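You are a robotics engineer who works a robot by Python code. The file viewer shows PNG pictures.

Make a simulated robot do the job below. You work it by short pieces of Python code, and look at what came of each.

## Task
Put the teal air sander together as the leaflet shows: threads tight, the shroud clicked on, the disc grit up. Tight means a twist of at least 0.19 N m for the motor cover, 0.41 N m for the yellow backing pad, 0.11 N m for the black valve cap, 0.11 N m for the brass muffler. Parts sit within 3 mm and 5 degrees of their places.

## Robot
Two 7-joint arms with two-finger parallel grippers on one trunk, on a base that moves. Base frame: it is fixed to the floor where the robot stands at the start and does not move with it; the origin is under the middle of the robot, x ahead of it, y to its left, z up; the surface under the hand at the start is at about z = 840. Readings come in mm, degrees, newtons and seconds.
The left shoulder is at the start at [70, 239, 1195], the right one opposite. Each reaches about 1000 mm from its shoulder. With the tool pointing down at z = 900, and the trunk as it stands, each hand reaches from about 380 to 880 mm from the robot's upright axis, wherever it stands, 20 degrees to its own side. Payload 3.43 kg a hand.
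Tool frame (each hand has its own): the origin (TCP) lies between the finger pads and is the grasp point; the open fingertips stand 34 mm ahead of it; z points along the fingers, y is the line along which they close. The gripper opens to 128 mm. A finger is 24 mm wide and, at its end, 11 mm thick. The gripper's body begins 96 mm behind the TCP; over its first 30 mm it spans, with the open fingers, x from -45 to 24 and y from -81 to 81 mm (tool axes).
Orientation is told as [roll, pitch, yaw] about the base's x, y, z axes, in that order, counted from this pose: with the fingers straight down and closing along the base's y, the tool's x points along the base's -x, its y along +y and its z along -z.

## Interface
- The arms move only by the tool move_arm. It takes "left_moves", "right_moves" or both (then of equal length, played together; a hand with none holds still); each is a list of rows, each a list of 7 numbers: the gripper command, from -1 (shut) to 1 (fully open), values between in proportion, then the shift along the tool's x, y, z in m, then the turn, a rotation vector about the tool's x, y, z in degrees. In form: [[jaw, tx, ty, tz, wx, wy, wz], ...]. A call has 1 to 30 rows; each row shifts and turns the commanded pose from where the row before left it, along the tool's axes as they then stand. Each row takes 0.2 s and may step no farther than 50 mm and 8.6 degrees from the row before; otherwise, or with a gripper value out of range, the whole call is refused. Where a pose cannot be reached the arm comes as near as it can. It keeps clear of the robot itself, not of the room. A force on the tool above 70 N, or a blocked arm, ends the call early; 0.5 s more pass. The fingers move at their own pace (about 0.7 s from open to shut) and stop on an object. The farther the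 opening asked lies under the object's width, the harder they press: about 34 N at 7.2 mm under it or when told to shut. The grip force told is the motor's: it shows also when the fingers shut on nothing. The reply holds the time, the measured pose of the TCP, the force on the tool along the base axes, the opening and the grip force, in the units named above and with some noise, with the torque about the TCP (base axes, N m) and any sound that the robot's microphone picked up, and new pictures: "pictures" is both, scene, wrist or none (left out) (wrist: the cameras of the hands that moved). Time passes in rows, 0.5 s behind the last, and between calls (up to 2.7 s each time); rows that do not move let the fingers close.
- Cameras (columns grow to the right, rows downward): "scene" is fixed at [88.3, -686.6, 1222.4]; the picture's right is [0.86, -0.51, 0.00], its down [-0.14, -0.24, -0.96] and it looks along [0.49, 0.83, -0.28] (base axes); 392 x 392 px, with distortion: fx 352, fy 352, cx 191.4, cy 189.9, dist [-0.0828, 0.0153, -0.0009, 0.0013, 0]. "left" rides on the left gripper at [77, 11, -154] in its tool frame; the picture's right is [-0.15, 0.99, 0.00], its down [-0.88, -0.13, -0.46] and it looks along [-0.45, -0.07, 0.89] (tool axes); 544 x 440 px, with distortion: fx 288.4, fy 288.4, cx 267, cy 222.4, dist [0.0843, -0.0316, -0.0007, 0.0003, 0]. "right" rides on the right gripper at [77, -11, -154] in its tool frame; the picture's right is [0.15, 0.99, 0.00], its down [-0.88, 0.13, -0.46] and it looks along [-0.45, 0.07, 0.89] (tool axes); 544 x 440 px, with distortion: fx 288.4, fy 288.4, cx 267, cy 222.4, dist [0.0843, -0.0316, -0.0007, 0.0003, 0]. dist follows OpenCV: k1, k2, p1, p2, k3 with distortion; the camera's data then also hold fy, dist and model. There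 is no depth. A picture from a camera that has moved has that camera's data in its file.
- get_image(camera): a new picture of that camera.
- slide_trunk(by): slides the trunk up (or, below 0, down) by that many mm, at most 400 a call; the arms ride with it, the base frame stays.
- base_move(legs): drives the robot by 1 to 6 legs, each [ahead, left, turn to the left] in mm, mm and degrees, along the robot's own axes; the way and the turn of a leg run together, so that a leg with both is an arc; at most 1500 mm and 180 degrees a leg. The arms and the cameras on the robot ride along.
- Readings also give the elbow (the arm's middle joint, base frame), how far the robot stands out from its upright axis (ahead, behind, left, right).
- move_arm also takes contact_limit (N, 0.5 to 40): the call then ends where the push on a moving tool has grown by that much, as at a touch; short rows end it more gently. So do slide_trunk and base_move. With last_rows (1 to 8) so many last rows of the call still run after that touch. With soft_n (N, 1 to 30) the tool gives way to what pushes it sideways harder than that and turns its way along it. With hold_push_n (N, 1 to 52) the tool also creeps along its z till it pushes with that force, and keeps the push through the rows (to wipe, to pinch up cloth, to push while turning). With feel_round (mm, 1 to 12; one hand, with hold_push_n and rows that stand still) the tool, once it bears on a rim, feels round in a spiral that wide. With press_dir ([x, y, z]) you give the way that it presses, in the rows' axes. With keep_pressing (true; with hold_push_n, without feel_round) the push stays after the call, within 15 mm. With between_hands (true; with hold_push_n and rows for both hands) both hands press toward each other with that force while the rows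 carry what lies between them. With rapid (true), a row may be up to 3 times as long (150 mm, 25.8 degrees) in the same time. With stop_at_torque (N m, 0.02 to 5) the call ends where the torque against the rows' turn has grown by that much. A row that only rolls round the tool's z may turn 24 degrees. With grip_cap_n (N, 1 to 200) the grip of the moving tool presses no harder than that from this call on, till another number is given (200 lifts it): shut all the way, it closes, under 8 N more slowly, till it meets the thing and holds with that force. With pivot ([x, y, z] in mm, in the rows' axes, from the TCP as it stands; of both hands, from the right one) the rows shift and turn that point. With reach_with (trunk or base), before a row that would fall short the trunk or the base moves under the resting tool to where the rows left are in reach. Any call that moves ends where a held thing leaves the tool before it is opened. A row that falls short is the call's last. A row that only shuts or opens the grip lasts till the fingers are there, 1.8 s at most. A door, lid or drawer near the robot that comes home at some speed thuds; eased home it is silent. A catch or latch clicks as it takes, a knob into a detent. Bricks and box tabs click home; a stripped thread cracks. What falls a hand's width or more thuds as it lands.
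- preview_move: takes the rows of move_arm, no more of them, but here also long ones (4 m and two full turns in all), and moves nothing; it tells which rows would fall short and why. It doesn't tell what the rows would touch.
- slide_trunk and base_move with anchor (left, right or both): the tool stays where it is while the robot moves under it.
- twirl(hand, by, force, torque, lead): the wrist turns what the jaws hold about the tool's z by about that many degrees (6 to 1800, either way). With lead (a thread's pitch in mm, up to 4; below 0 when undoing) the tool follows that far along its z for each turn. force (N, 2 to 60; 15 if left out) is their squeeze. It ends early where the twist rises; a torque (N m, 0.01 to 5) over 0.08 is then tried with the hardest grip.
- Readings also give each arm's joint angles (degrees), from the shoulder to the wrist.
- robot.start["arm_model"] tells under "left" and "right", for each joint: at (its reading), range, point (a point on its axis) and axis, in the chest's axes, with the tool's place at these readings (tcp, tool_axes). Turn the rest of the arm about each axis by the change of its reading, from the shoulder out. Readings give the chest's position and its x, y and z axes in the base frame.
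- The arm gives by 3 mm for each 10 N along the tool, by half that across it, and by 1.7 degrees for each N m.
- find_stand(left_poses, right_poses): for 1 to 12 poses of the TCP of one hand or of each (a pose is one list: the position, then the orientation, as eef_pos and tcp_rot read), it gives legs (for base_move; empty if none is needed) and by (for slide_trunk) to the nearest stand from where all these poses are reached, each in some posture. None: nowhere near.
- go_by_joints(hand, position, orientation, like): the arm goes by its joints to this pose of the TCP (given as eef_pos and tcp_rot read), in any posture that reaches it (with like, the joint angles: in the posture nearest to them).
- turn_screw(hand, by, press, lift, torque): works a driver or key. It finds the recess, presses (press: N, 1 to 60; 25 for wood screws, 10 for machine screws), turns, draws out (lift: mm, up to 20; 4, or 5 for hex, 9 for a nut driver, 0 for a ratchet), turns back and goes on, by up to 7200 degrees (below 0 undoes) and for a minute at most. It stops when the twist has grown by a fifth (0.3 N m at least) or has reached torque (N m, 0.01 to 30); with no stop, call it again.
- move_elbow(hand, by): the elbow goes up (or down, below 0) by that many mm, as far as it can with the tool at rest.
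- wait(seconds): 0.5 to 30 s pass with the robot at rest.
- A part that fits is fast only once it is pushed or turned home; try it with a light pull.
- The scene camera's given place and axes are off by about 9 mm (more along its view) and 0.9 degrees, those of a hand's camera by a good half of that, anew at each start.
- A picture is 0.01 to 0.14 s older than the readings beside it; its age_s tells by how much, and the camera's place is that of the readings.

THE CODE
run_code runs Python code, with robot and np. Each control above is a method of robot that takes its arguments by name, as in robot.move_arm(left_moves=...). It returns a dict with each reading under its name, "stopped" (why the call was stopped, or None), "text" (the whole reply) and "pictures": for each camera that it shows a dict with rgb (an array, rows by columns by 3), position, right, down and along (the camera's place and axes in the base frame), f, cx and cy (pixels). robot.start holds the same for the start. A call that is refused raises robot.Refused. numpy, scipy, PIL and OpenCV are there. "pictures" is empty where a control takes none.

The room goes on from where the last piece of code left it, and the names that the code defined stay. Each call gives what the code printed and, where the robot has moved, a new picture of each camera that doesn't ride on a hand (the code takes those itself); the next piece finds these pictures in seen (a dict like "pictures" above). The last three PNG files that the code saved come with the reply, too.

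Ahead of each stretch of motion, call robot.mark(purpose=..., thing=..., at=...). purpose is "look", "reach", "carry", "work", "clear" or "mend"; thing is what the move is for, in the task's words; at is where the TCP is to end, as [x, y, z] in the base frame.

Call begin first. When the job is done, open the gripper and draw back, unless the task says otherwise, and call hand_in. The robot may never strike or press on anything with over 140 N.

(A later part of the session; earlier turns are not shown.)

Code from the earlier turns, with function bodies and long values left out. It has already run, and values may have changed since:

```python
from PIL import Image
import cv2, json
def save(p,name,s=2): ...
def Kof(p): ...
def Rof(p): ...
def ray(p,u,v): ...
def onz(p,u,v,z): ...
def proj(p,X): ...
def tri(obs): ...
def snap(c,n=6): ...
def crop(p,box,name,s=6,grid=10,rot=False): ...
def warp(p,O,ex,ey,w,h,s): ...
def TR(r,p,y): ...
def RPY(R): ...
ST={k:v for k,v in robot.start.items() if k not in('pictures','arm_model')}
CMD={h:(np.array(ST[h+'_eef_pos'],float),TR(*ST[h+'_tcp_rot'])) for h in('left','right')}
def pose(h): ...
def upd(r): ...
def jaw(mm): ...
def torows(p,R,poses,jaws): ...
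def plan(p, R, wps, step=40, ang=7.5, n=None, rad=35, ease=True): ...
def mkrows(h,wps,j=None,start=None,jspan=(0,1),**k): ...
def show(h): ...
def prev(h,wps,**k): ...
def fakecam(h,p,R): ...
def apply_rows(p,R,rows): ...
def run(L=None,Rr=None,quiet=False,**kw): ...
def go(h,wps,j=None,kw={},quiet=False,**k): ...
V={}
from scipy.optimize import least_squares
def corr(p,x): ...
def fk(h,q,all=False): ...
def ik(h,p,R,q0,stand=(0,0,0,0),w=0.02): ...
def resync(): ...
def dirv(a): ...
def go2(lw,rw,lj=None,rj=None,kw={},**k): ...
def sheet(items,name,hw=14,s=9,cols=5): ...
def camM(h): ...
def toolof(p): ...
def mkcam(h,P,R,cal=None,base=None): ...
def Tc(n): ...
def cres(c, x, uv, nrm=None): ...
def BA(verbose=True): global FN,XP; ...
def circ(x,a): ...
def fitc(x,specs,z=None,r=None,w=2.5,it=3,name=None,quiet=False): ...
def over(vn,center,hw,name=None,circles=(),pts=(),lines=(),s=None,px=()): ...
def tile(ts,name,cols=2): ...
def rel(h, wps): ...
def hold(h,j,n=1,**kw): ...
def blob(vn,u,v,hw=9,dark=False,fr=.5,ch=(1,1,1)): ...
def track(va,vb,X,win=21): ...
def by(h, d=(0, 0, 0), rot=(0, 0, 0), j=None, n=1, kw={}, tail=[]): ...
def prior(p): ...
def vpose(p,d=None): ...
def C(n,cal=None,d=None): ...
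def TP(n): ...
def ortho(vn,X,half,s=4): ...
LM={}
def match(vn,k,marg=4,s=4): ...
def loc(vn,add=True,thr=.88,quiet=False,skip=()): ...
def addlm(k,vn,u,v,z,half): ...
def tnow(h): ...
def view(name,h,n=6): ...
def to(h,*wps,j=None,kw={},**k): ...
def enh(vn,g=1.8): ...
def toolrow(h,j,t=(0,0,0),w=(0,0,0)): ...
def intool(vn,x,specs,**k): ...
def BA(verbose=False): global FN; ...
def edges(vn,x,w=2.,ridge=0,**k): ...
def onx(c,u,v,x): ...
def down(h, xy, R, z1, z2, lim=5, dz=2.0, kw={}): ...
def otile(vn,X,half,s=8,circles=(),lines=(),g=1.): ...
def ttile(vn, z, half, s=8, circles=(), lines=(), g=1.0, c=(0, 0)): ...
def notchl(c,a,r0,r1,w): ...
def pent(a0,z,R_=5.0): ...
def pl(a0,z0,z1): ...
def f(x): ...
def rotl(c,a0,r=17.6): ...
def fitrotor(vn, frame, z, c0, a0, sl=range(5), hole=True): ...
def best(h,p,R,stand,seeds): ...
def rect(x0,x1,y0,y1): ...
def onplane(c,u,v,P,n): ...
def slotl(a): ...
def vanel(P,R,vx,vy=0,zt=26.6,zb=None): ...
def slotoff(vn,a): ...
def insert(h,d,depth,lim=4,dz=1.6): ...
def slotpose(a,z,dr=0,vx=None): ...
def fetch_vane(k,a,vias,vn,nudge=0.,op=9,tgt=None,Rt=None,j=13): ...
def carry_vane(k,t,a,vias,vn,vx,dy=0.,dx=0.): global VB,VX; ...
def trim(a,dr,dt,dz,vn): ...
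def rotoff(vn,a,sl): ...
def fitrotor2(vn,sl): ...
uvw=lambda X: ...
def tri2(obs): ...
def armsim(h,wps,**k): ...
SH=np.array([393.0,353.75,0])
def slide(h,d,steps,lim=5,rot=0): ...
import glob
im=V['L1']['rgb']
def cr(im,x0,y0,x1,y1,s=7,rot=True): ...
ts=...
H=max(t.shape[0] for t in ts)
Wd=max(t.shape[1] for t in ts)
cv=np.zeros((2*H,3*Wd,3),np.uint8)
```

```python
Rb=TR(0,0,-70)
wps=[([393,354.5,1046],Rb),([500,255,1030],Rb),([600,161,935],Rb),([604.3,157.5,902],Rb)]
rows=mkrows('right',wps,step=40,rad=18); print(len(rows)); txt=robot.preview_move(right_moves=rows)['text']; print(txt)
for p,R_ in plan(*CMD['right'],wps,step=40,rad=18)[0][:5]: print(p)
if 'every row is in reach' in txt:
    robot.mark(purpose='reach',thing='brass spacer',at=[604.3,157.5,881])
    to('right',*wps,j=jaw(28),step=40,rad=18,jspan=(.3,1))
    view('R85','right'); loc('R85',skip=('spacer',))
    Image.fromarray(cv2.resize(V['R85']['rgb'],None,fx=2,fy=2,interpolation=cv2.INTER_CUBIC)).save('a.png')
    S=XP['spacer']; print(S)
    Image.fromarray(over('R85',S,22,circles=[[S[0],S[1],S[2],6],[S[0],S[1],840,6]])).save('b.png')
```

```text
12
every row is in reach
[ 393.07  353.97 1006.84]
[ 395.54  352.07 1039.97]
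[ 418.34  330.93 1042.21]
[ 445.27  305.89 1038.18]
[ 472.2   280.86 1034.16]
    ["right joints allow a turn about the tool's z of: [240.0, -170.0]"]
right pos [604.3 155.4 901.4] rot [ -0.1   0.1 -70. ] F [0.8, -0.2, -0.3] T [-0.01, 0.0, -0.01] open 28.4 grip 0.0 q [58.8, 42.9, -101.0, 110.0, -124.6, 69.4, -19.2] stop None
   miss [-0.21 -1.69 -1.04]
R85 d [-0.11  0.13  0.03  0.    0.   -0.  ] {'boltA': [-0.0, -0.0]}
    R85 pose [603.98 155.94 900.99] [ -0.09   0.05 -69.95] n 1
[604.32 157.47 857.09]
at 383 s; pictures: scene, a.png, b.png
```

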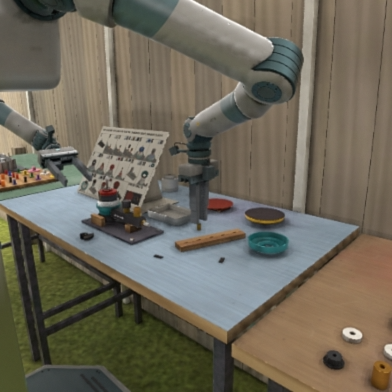

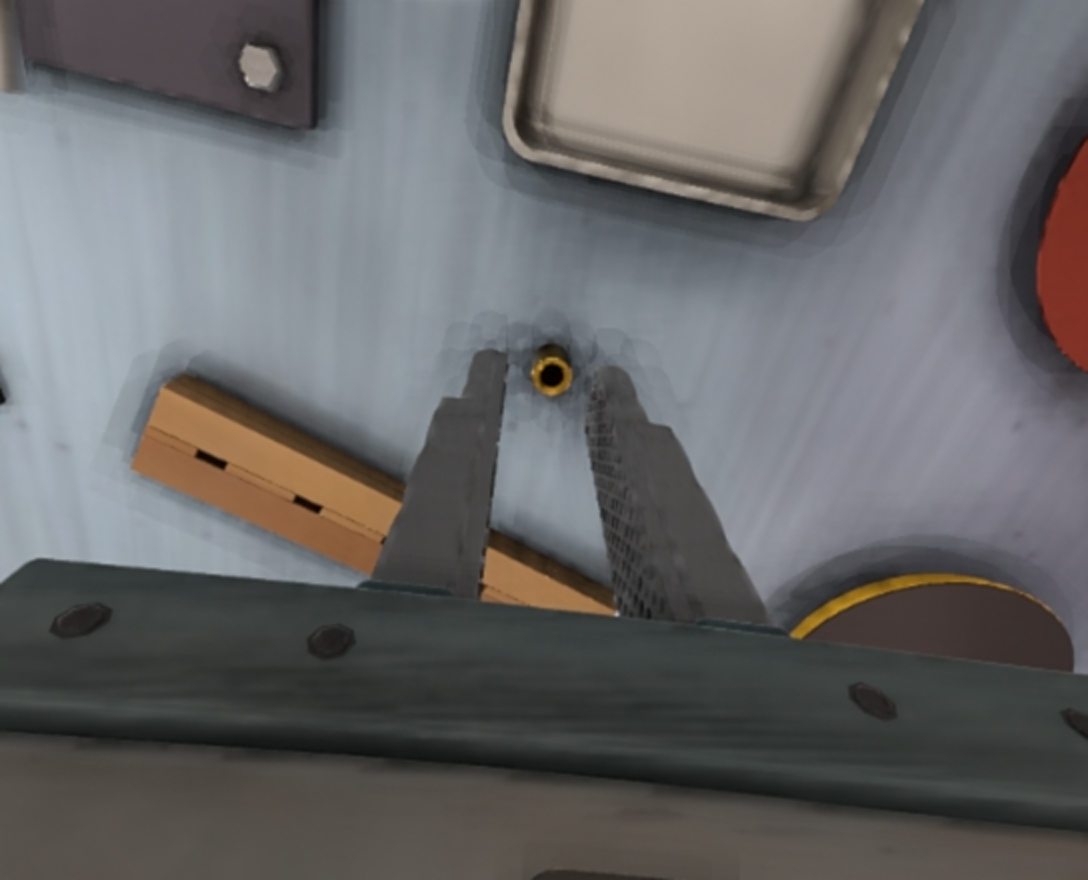

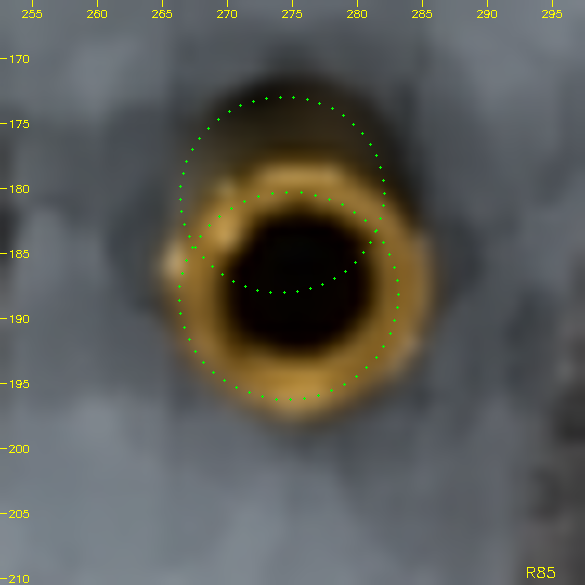

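```python
xs=fitc([604.7,158,857.1,4.3],{'R85':dict(pol=1)},z=857.1,w=1.5)
xo=fitc([xs[0],xs[1],857.1,7],{'R85':dict(ch=[-1,0,1])},z=857.1,w=1.5)
LM.pop('spacer',None)
c=(xs[:2]+xo[:2])/2
to('right',([c[0],c[1],880.5],TR(0,0,-70)),j=jaw(24),step=10,kw=dict(contact_limit=6))
view('R86','right'); loc('R86')
x,t=intool('R86',[c[0],c[1],857.1,4.3],dict(pol=1),z=857.1,w=1.8); print(x,t)
Image.fromarray(ttile('R86',t[2],18,s=16,circles=[[t[0],t[1],x[3]]],lines=[[[-40,0],[40,0]],[[0,-40],[0,40]]])).save('a.png')
```

```text
[604.44 158.38 857.1    4.37] rms {'R85': (48, 0.1)}
 [604.61 158.16 857.1    7.11] rms {'R85': (48, 0.1)}
    ["right joints allow a turn about the tool's z of: [240.0, -170.0]"]
right pos [604.7 158.  880.9] rot [ -0.2   0.  -70. ] F [0.0, 0.1, -0.3] T [0.0, -0.02, 0.0] open 24.4 grip 0.0 q [57.2, 41.5, -101.3, 107.0, -125.5, 68.0, -19.9] stop None
   miss [-0.28 -0.74  0.18]
R86 d [-0.06  1.03 -0.07  0.   -0.   -0.02] {'boltA': [0.0, -0.0]}
    R86 pose [604.19 158.56 880.61] [ -0.17   0.01 -70.02] n 1
[604.04 158.05 857.1    4.47] [-0.43 -0.25 23.51]
at 385 s; pictures: scene, a.png
```

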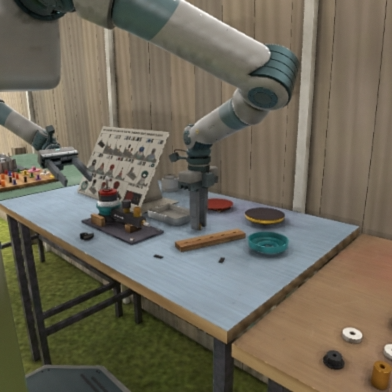

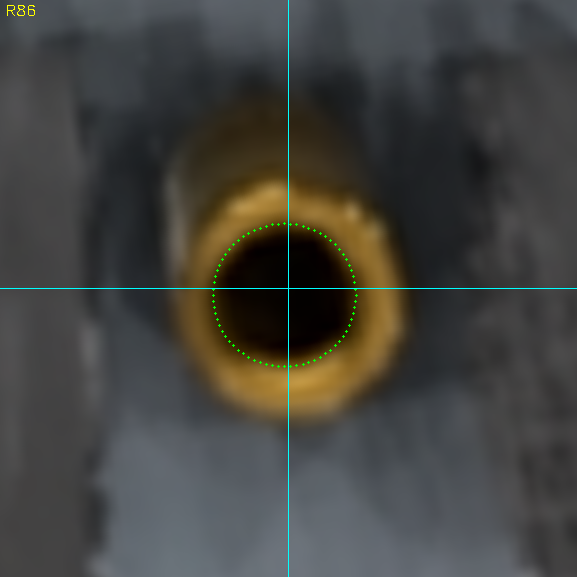

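```python
hold('right',-1,grip_cap_n=15)
view('R87','right'); loc('R87',quiet=True)
x,t=intool('R87',[604.1,158.1,857.1,4.4],dict(pol=1),z=857.1,w=1.8); print(x,t); TS=t.copy()
assert 11<ST['right_gripper opening']<16 if 'right_gripper opening' in ST else True
off=Rb@np.array([t[0],t[1],0])
wps=[([602,160,925],Rb),([500,255,1035],Rb),([400,347,1054],Rb),([SH[0]-off[0]+1,SH[1]-off[1],1042],Rb)]
robot.mark(purpose='carry',thing='brass spacer',at=[393,354,994])
to('right',*wps,step=40,rad=40)
view('R88','right'); view('L50','left'); loc('R88'); loc('L50',quiet=True)
P,Rt=TP('R88'); X=P+Rt@TS
x,t=intool('R88',[X[0],X[1],X[2],4.4],dict(pol=1),z=X[2],w=1.8); print(x,t)
t1=otile('R88',[SH[0],SH[1],993.5],24,s=12,circles=[[SH[0],SH[1],993.5,4]])
t2=over('L50',[SH[0],SH[1],1005],26,circles=[[x[0],x[1],x[2],7],[x[0],x[1],x[2]-17,7],[SH[0],SH[1],994.2,3.1]],s=11)
tile([t1,t2],'a.png',2)
```

```text
right pos [604.7 158.1 881.2] rot [ -0.2   0.1 -70. ] F [-0.3, -0.5, 0.6] T [0.02, 0.01, -0.02] open 12.4 grip 11.8 q [57.2, 41.6, -101.2, 107.1, -125.4, 68.0, -19.9] stop None
   err [-0.21  0.04 -0.51]
    ["right joints allow a turn about the tool's z of: [240.0, -170.0]"]
[603.96 157.96 857.1    4.41] [-0.62 -0.46 23.78]
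    ["right joints allow a turn about the tool's z of: [160.0, -230.0]"]
right pos [ 395.3  354.1 1042.2] rot [  0.1   0.2 -70.2] F [0.0, -0.4, -0.1] T [0.0, -0.01, 0.01] open 12.4 grip 13.5 q [61.4, 9.2, -97.2, 129.0, -119.7, 98.7, 24.4] stop None
   miss [0.89 0.21 0.2 ]
R88 d [-0.1  -0.21 -0.06 -0.01  0.    0.03] {'boltA': [-0.2, 0.1], 'boltB': [0.2, -0.0], 'boltD': [-0.1, 0.2], 'boltC': [0.0, -0.2]}
    R88 pose [ 395.02  354.49 1042.14] [  0.17   0.19 -70.17] n 4
[ 394.45  353.04 1018.35    4.44] [-1.25 -1.1  23.78]
at 389 s; pictures: scene, a.png
```

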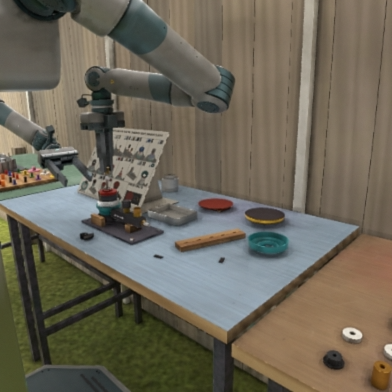

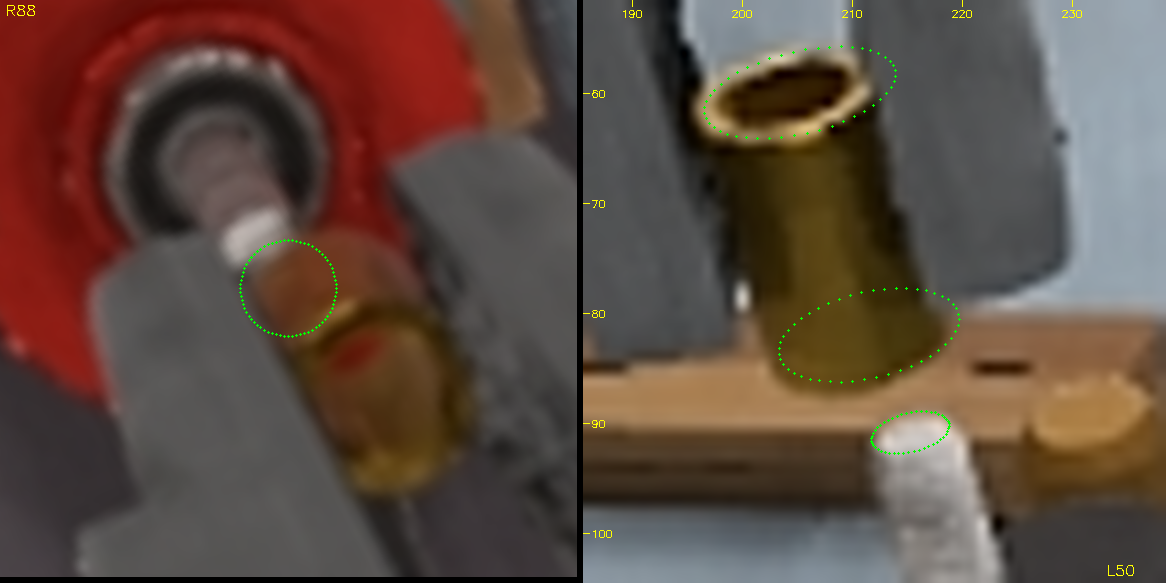

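```python
def spacer_fit(vr,vl):
    P,Rt=TP(vr); X=P+Rt@TS; print('from grip',X)
    a=fitc([X[0],X[1],X[2],4.4],{vl:dict(pol=1)},z=X[2],w=1.5)
    # point on the right camera's ray through the grip estimate that best agrees with the left view
    c=C(vr)['position']; d=(X-c)/np.linalg.norm(X-c); uv=proj(C(vl),a[:3])[0]
    s=least_squares(lambda s:(proj(C(vl),X+s[0]*d)[0]-uv),[0.]); Y=X+s.x[0]*d; print('two views',Y,s.fun)
    return Y
Y=spacer_fit('R88','L50')
t2=over('L50',[SH[0],SH[1],1005],26,circles=[[Y[0],Y[1],Y[2],6.6],[Y[0],Y[1],Y[2]-17.5,6.6],[SH[0],SH[1],994.2,3.1]],s=11)
t1=over('R88',Y,22,circles=[[Y[0],Y[1],Y[2],6.6],[Y[0],Y[1],Y[2]-17.5,6.6]],s=13)
tile([t1,t2],'a.png',2)
```

```text
from grip [ 394.83  353.85 1018.35]
 [ 395.53  353.29 1018.35    4.87] rms {'L50': (48, 0.1)}
two views [ 394.76  353.97 1018.71] [ 0.5  -0.12]
at 389 s; pictures: a.png
```

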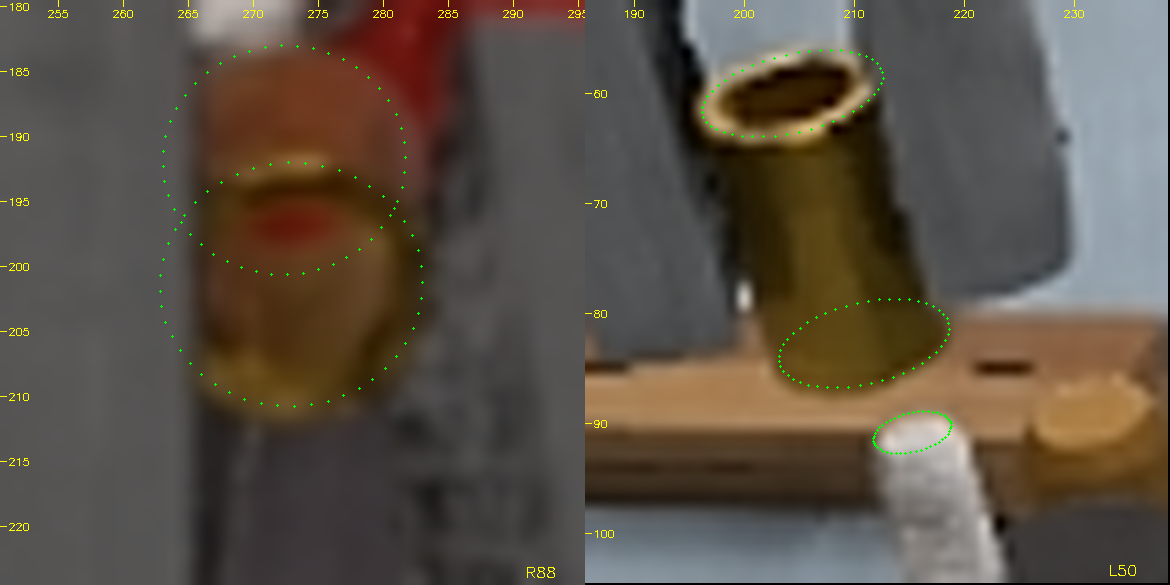

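```python
by('right',[-2.2,-0.3,-4],kw=dict(contact_limit=4))
view('R89','right'); view('L51','left'); loc('R89',quiet=True); loc('L51',quiet=True)
Y=spacer_fit('R89','L51')
t2=over('L51',[SH[0],SH[1],1005],26,circles=[[Y[0],Y[1],Y[2],6.6],[Y[0],Y[1],Y[2]-17.5,6.6],[SH[0],SH[1],994.2,3.1]],s=11)
t1=over('R89',Y,22,circles=[[Y[0],Y[1],Y[2],6.6],[Y[0],Y[1],Y[2]-17.5,6.6]],s=13)
tile([t1,t2],'a.png',2)
```

```text
right pos [ 392.9  354.9 1038. ] rot [  0.2   0.2 -70.2] F [0.0, 0.5, -1.6] T [0.02, 0.03, -0.01] open 12.4 grip 13.0 q [61.0, 9.0, -97.6, 128.9, -120.4, 98.6, 24.6] stop None
   err [ 0.23  1.35 -0.83]
    ["right joints allow a turn about the tool's z of: [160.0, -230.0]"]
from grip [ 392.03  354.1  1014.35]
 [ 393.2   352.69 1014.35    4.86] rms {'L51': (47, 0.1)}
two views [ 391.85  354.39 1015.17] [ 0.62 -0.14]
at 390 s; pictures: scene, a.png
```

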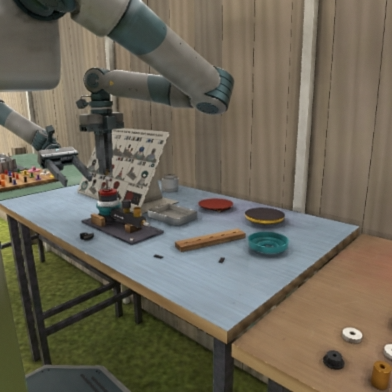

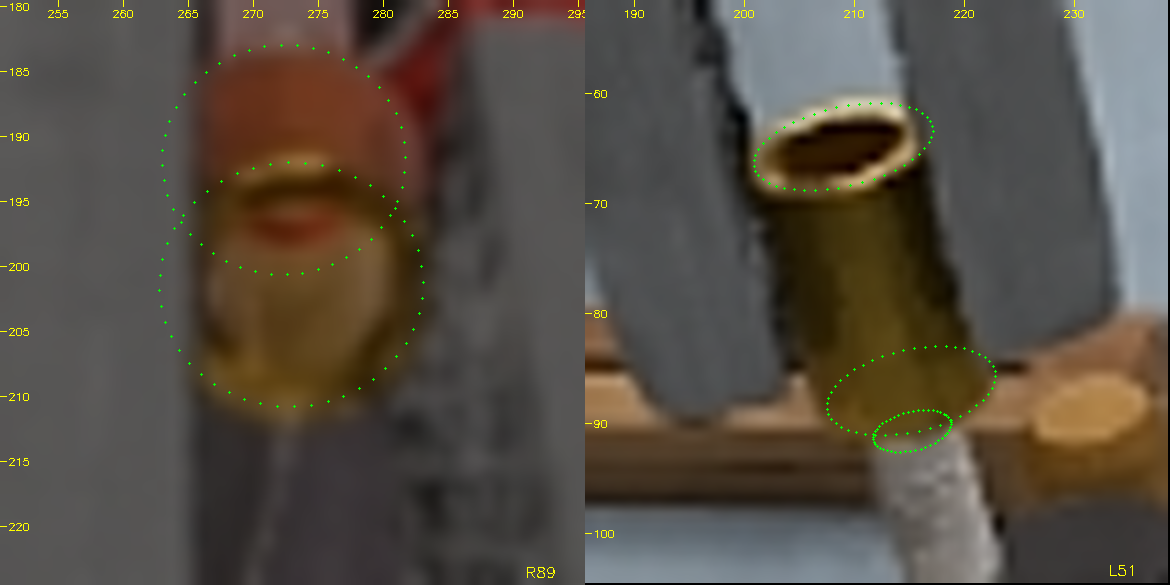

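```python
slide('right',[0.6,-0.6,0],[1.6]*6+[4.2]*7+[1.5]*6,lim=4)
view('R90','right'); view('L52','left'); loc('R90'); loc('L52',quiet=True)
P,Rt=TP('R90'); z=P[2]-23.5
t1=otile('R90',[SH[0],SH[1],z],24,s=12,circles=[[SH[0],SH[1],z,6.6]])
t2=over('L52',[SH[0],SH[1],z-8],26,circles=[[SH[0],SH[1],z,6.6],[SH[0],SH[1],953.6,6.6]],s=11)
tile([t1,t2],'a.png',2)
```

```text
right pos [393.5 353.8 995.8] rot [  0.1   0.2 -70.2] F [-2.1, -2.1, 0.1] T [-0.06, 0.0, 0.0] open 12.4 grip 14.0 q [58.1, 10.1, -101.0, 125.0, -125.3, 95.1, 21.6] stop stopped in row 19 (right hand): the force on the tool changed by as much as was asked; the commanded pose now lies on the row's line, as far along as the tool got
   err [0. 0. 0.]
    ["right joints allow a turn about the tool's z of: [170.0, -230.0]", "stopped in row 19 (right hand): the force on the tool changed by as much as was asked; the commanded pose now lies on the row's line, as far along as the tool got"]
R90 d [ 0.21  0.69 -0.19  0.02 -0.02  0.05] {'boltA': [-0.0, 0.2], 'boltB': [0.2, -0.2], 'boltD': [-0.0, 0.1], 'boltC': [-0.0, -0.2]}
    R90 pose [393.05 354.51 995.75] [  0.09   0.16 -70.13] n 4
at 394 s; pictures: scene, a.png
```

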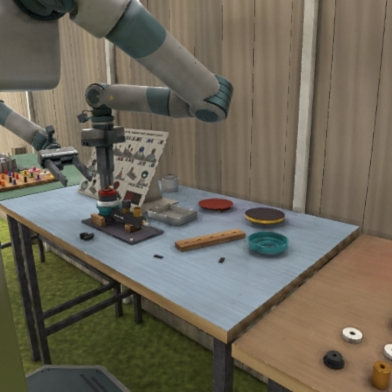

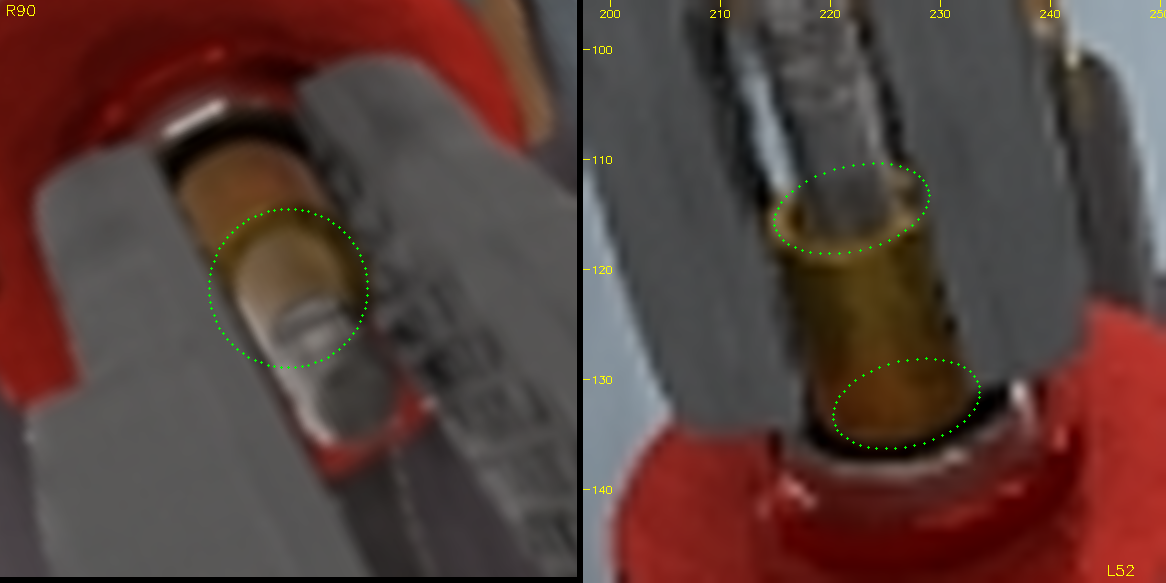

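```python
def seen_in(X,maxd=900,m=20,pre=None):
    out=[]
    for v in V:
        try:
            c=C(v); uv=proj(c,X)[0]; d=(np.array(X)-c['position'])@c['along']
            if d>0 and m<uv[0]<544-m and m<uv[1]<300 and d<maxd: out.append((v,uv.round(),round(d)))
        except Exception as e: pass
    return out
print(seen_in([738.5,612,890]))
print(seen_in([680,-54,860],maxd=500))
ts=[over(v,[738.5,612,880],45,s=6,circles=[[738.5,612,840,35],[738.5,612,895,35]]) for v in('R67','R68','R69','R71')]
tile(ts,'a.png',2)
```

```text
[('L0', array([416., 222.]), 463), ('L1', array([179., 209.]), 516), ('L2', array([171., 120.]), 586), ('R2', array([455., 149.]), 684)]
[('R0', array([291., 124.]), 494), ('R3', array([315., 264.]), 352), ('R54', array([129., 287.]), 240), ('R55g', array([126., 286.]), 241), ('R58', array([124., 249.]), 224), ('R59g', array([123., 247.]), 224), ('R62', array([441., 159.]), 192), ('R63g', array([443., 163.]), 194)]
Traceback (most recent call last):
  File "code156", line 11, in <module>
    ts=[over(v,[738.5,612,880],45,s=6,circles=[[738.5,612,840,35],[738.5,612,895,35]]) for v in('R67','R68','R69','R71')]
        ~~~~^^^^^^^^^^^^^^^^^^^^^^^^^^^^^^^^^^^^^^^^^^^^^^^^^^^^^^^^^^^^^^^^^^^^^^^^^^
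  File "code20", line 37, in over
    t=np.ascontiguousarray(cv2.resize(img,None,fx=s,fy=s,interpolation=cv2.INTER_CUBIC)); tf=lambda uv:((np.array(uv)-(x0,y0)+.5)*s)
                           ~~~~~~~~~~^^^^^^^^^^^^^^^^^^^^^^^^^^^^^^^^^^^^^^^^^^^^^^^^^^
cv2.error: OpenCV(4.12.0) /io/opencv/modules/imgproc/src/resize.cpp:4208: error: (-215:Assertion failed) !ssize.empty() in function 'resize'
at 394 s; pictures: none, as the robot has not moved
```

```python
tile([cv2.resize(V[v]['rgb'],None,fx=1.5,fy=1.5,interpolation=cv2.INTER_CUBIC) for v in('R2','R68','R3','R62')],'a.png',2)
ts=[over('R2',[738.5,612,880],30,s=9,circles=[[738.5,612,840,35],[738.5,612,895,35]])]+[over(v,[680,-54,855],int(hw),s=s) for v,hw,s in(('R3',56,5),('R58',90,3))]
tile(ts,'b.png',3)
```

```text
at 394 s; pictures: a.png, b.png
```

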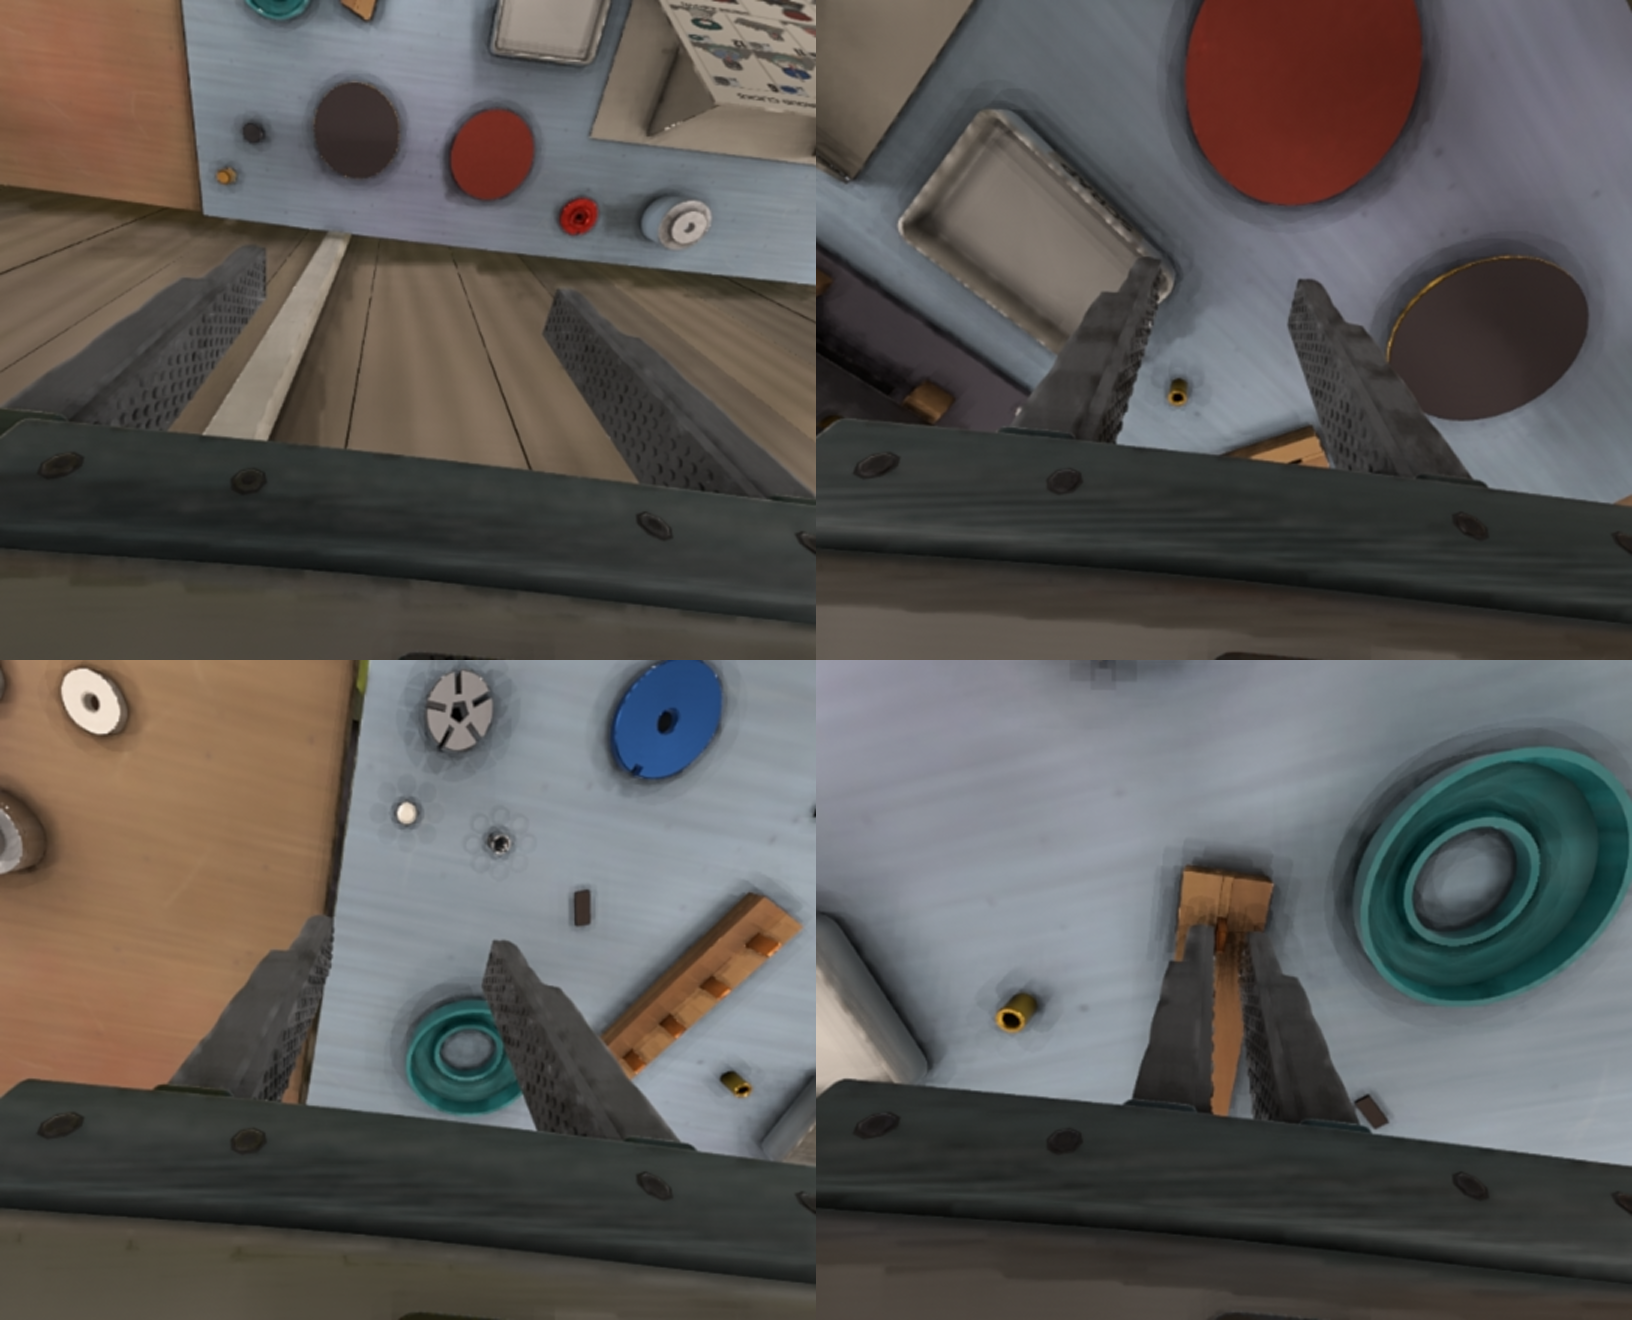

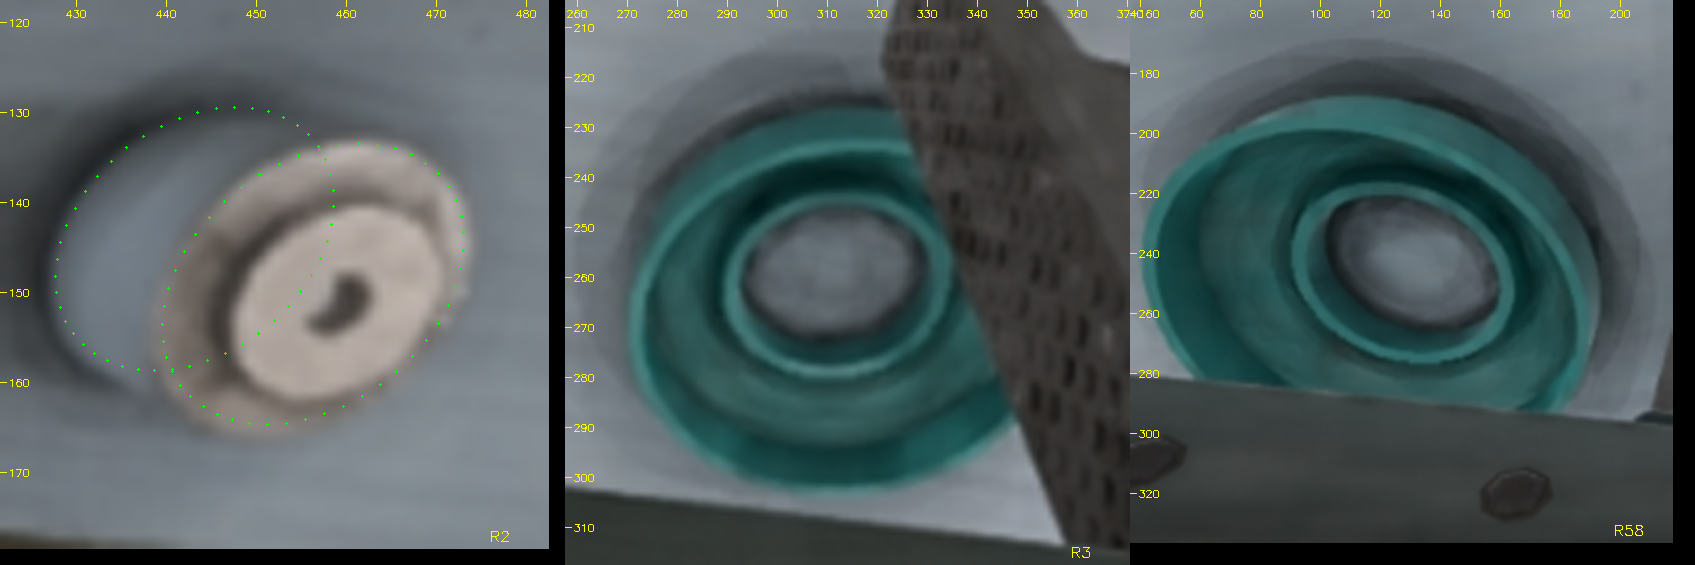

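```python
from scipy.optimize import least_squares
def fit_pts(pts,x0,fix={}):
    free=[i for i in range(4) if i not in fix]; x=np.array(x0,float)
    for i,v in fix.items(): x[i]=v
    def f(y):
        xx=x.copy(); xx[free]=y; return np.concatenate([cres(C(v),xx,np.array(p,float)) for v,p in pts.items()])
    s=least_squares(f,x[free]); x[free]=s.x; print(x,np.abs(s.fun).max()); return x
rim=fit_pts({'R3':[(272,270),(310,234.5),(285,246)],'R62':[(365.5,170),(370,145),(394,228*.0+214),(470,66)]},[680,-54,862,52],fix={2:862})
ts=[over(v,[680,-54,855],int(hw),s=s,circles=[[680,-54,862,52],[680,-54,852,27]]) for v,hw,s in(('R3',56,6),('R58',90,4),('R62',100,4))]
tile(ts,'b.png',3)
```

```text
[684.58 -53.51 862.    47.95] 2.2326749592220767
at 394 s; pictures: none, as the robot has not moved
```

View b.png

```text
The path b.png is not an absolute path, it should start with `/`. Maybe you meant /b.png?
```

```python
import os; print(os.getcwd())
ts=[over(v,[680,-54,855],int(hw),s=s,circles=[[682,-54,862,50],[682,-54,852,27]]) for v,hw,s in(('R3',56,6),('R58',90,4),('R62',100,4))]
tile(ts,'d.png',3)
```

```text
/workdir/runs/start0
at 394 s; pictures: none, as the robot has not moved
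```

```python
ts=[over(v,[680,-54,855],int(hw),s=s,circles=[[682,-54,862,50],[682,-54,852,27]]) for v,hw,s in(('R3',56,5),('R58',90,3),('R62',100,3))]
tile(ts,'d.png',3)
```

```text
at 394 s; pictures: d.png
```

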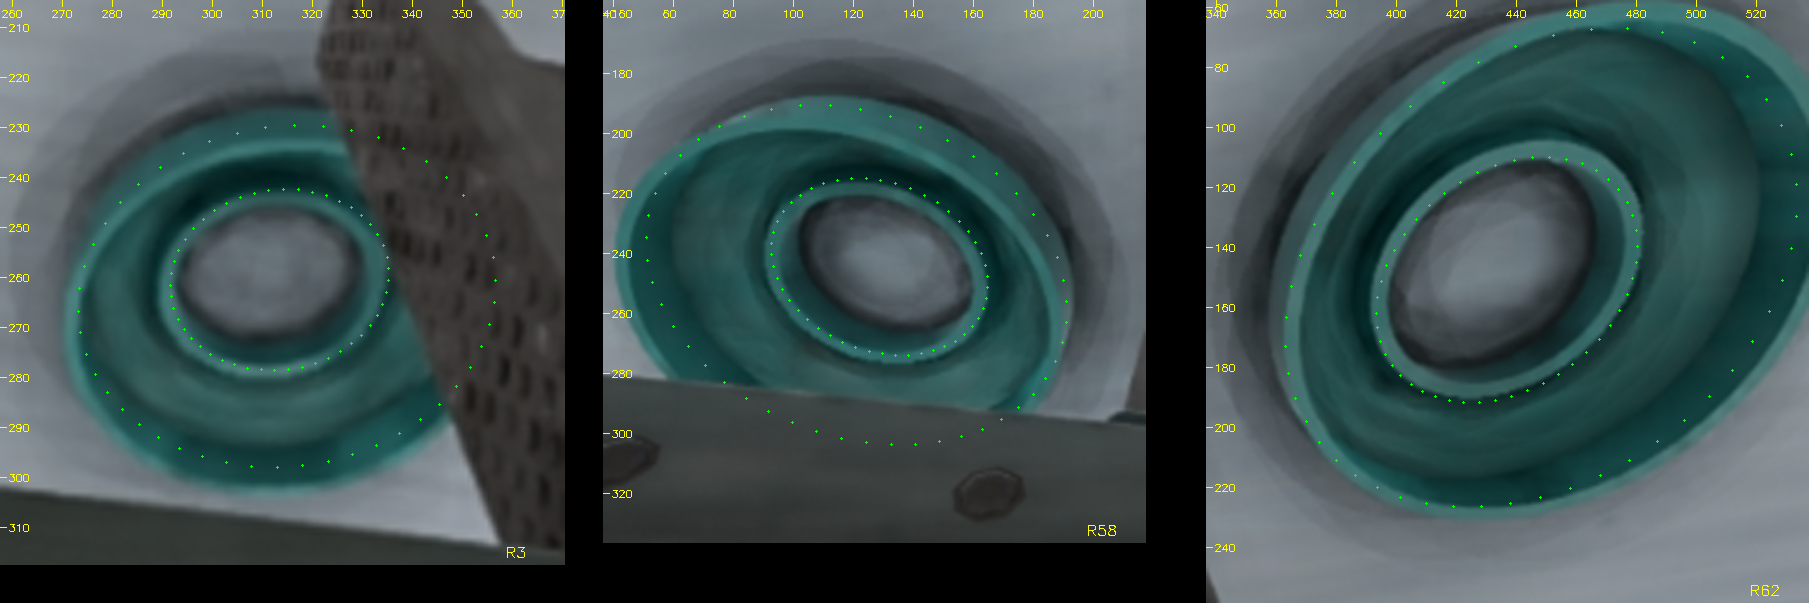

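```python
CV=np.array([738.5,612,0.]); Rl=TR(0,0,106)
lw=[([400,560,1085],TR(0,35,106)),([545,610,1195],Rl),([725,612,1190],Rl),([738.5,612,1060],Rl),([738.5,612,965],Rl)]
armsim('left',lw,rad=50)
prev('left',lw,rad=50)
rw=[([393,354.5,1048],Rb),([520,220,1035],Rb),([675,-45,960],Rb),([683,-55,918],Rb)]
prev('right',rw,rad=18)
```

```text
[331. 494. 993.] [ 14.  71. -70. 122. 125. -25.  80.] 0.0 [  67.  884. 1290.] forearm axis to leaflet 277 hand to leaflet 205 max u 537
[ 349.  511. 1017.] [ 22.  74. -73. 127. 106. -26. 104.] 0.0 [  79.  896. 1317.] forearm axis to leaflet 260 hand to leaflet 178 max u 558
[ 367.  528. 1041.] [ 28.  75. -71. 131.  92. -33. 123.] 0.0 [  87.  902. 1334.] forearm axis to leaflet 252 hand to leaflet 157 max u 580
[ 386.  545. 1065.] [ 34.  75. -69. 134.  85. -42. 136.] 0.0 [  98.  905. 1343.] forearm axis to leaflet 253 hand to leaflet 133 max u 602
[ 408.  560. 1088.] [ 41.  73. -67. 135.  82. -53. 145.] 0.0 [ 121.  905. 1344.] forearm axis to leaflet 259 hand to leaflet 114 max u 627
[ 434.  572. 1111.] [ 48.  69. -66. 135.  82. -65. 151.] 0.0 [ 157.  903. 1341.] forearm axis to leaflet 269 hand to leaflet 106 max u 656
[ 464.  582. 1133.] [ 55.  64. -66. 132.  82. -76. 155.] 0.0 [ 202.  896. 1340.] forearm axis to leaflet 281 hand to leaflet 114 max u 687
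[ 493.  592. 1155.] [ 62.  58. -67. 129.  83. -86. 158.] 0.0 [ 248.  885. 1346.] forearm axis to leaflet 297 hand to leaflet 134 max u 718
[ 522.  602. 1176.] [ 68.  53. -69. 124.  83. -95. 160.] 0.0 [ 292.  871. 1357.] forearm axis to leaflet 309 hand to leaflet 162 max u 749
[ 555.  608. 1189.] [  72.   48.  -71.  119.   82. -101.  159.] 0.0 [ 330.  854. 1368.] forearm axis to leaflet 309 hand to leaflet 186 max u 782
[ 591.  610. 1194.] [  73.   45.  -71.  112.   82. -101.  155.] 0.0 [ 351.  841. 1370.] forearm axis to leaflet 303 hand to leaflet 201 max u 818
[ 629.  611. 1193.] [  74.   41.  -71.  104.   81. -101.  152.] 0.0 [ 374.  825. 1371.] forearm axis to leaflet 296 hand to leaflet 188 max u 854
[ 667.  611. 1192.] [  75.   37.  -72.   96.   80. -100.  147.] 0.0 [ 397.  807. 1373.] forearm axis to leaflet 291 hand to leaflet 182 max u 891
[ 701.  612. 1186.] [ 76.  34. -73.  89.  78. -99. 143.] 0.0 [ 417.  788. 1374.] forearm axis to leaflet 286 hand to leaflet 178 max u 924
[ 722.  612. 1167.] [ 76.  31. -74.  83.  77. -97. 140.] 0.0 [ 428.  775. 1368.] forearm axis to leaflet 275 hand to leaflet 164 max u 944
[ 731.  612. 1134.] [ 74.  30. -75.  80.  75. -94. 139.] 0.0 [ 431.  767. 1354.] forearm axis to leaflet 254 hand to leaflet 136 max u 952
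[ 735.  612. 1096.] [ 71.  29. -76.  77.  73. -91. 137.] 0.0 [ 431.  760. 1336.] forearm axis to leaflet 228 hand to leaflet 104 max u 956
[ 737.  612. 1058.] [ 69.  28. -77.  74.  71. -88. 136.] 0.0 [ 430.  752. 1318.] forearm axis to leaflet 201 hand to leaflet 78 max u 958
[ 738.  612. 1020.] [ 66.  27. -78.  71.  70. -84. 134.] 0.0 [ 430.  743. 1300.] forearm axis to leaflet 172 hand to leaflet 62 max u 960
[738. 612. 982.] [ 64.  25. -79.  67.  69. -81. 133.] 0.0 [ 429.  733. 1283.] forearm axis to leaflet 143 hand to leaflet 67 max u 960
[738. 612. 965.] [ 63.  25. -79.  65.  68. -79. 132.] 0.0 [ 430.  727. 1276.] forearm axis to leaflet 131 hand to leaflet 75 max u 960
21 rows
every row is in reach
16 rows
every row is in reach
at 394 s; pictures: scene
```

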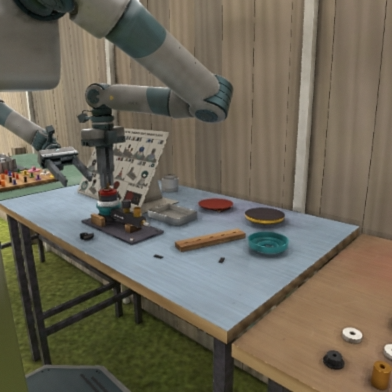

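```python
robot.mark(purpose='clear',thing='brass spacer',at=[393,354.5,1048])
hold('right',jaw(26))
view('L53','left'); loc('L53',quiet=True)
robot.mark(purpose='reach',thing='motor cover',at=[738.5,612,905])
n=21
Lr=mkrows('left',rel('left',lw),jaw(96),n=n,rad=50,jspan=(.3,1))
Rr_=mkrows('right',rel('right',rw),jaw(120),n=n,rad=18,jspan=(.3,1))
run(Lr,Rr_)
print(ST['left_elbow'] if 'left_elbow' in ST else [k for k in ST])
view('R91','right'); view('L54','left')
Image.fromarray(cv2.resize(V['L54']['rgb'],None,fx=2,fy=2,interpolation=cv2.INTER_CUBIC)).save('a.png')
Image.fromarray(cv2.resize(V['R91']['rgb'],None,fx=2,fy=2,interpolation=cv2.INTER_CUBIC)).save('b.png')
Image.fromarray(over('L53',[SH[0],SH[1],965],30,circles=[[SH[0],SH[1],971.6,6.6],[SH[0],SH[1],953.6,6.6]],s=10)).save('c.png')
```

```text
right pos [393.2 355.4 995.3] rot [  0.    0.1 -70.2] F [0.2, -0.3, 0.1] T [-0.02, -0.02, -0.03] open 26.6 grip 0.1 q [58.1, 10.0, -100.9, 124.9, -125.2, 95.2, 21.5] stop None
   err [-0.3  1.6 -0.5]
    ["right joints allow a turn about the tool's z of: [170.0, -230.0]"]
left pos [740.2 610.6 965.4] rot [ -0.1  -0.2 106. ] F [-0.6, -1.1, 0.1] T [0.03, 0.0, -0.01] open 95.6 grip 0.1 q [63.6, 24.1, -79.5, 65.4, 68.0, -79.4, 132.1] stop None
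   err [ 2.42 -0.54 -1.25]
right pos [684.5 -56.4 919.9] rot [  0.2  -0.3 -69.6] F [0.1, 0.0, 0.4] T [-0.02, -0.01, -0.06] open 120.7 grip 0.1 q [61.5, 64.5, -99.8, 101.8, -112.5, 58.6, -50.4] stop None
   err [1.1  0.55 1.82]
    ["left joints allow a turn about the tool's z of: [300.0, -40.0]", "right joints allow a turn about the tool's z of: [230.0, -120.0]"]
[424.9, 728.8, 1275.7]
at 400 s; pictures: scene, a.png, b.png, c.png
```

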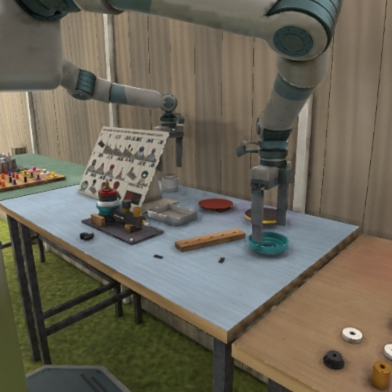

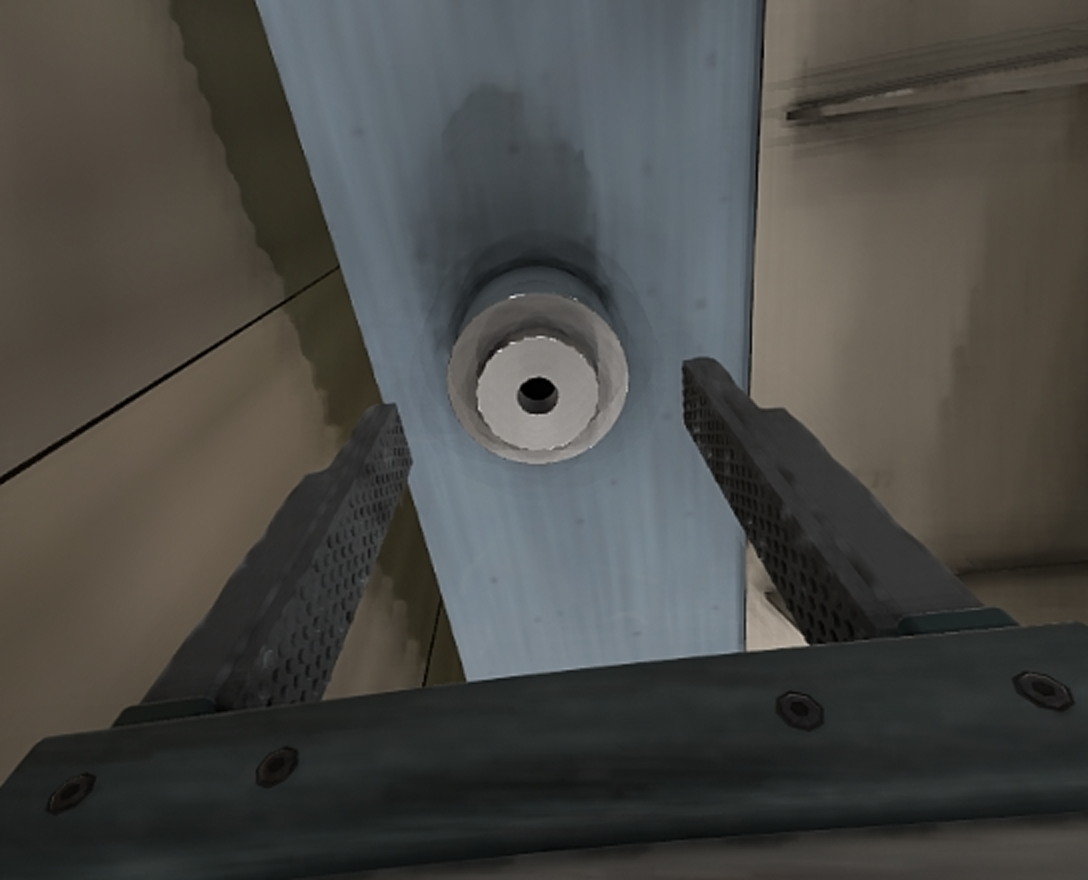

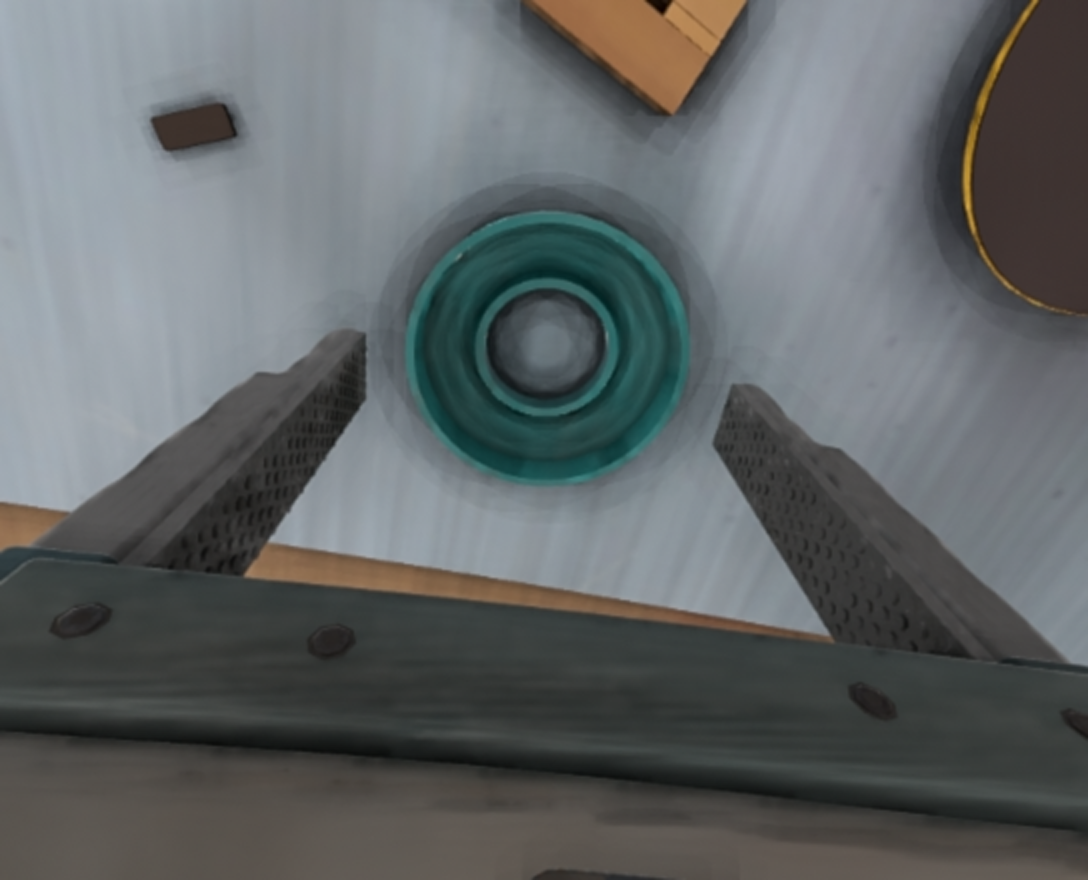

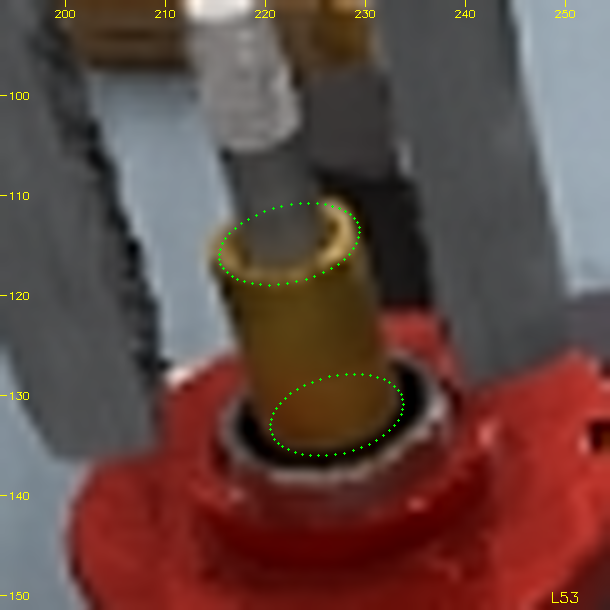

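```python
ts=[over('L54',[738.5,612,885],62,s=7)]
Image.fromarray(ts[0]).save('a.png')
xs=fitc([738.5,613,895,35.5],{'L54':dict(ch=[-1,0,.6],arc=[(30,180)])},z=895,w=5,it=4)
xb=fitc([738.5,613,906,23],{'L54':dict(pol=-1,arc=[(200,370)])},z=906,w=5,it=4)
xh=fitc([738.5,613,906,7.5],{'L54':dict(pol=1)},z=906,w=4,it=4)
Image.fromarray(over('L54',[738.5,612,885],62,s=7,circles=[xs,xb,xh,[xs[0],xs[1],840,xs[3]]])).save('b.png')
```

```text
[740.22 614.88 895.    36.35] rms {'L54': (21, 0.09)}
 [740.3  615.22 906.    23.58] rms {'L54': (23, 0.24)}
 [740.33 615.28 906.     7.9 ] rms {'L54': (48, 0.09)}
at 400 s; pictures: a.png, b.png
```

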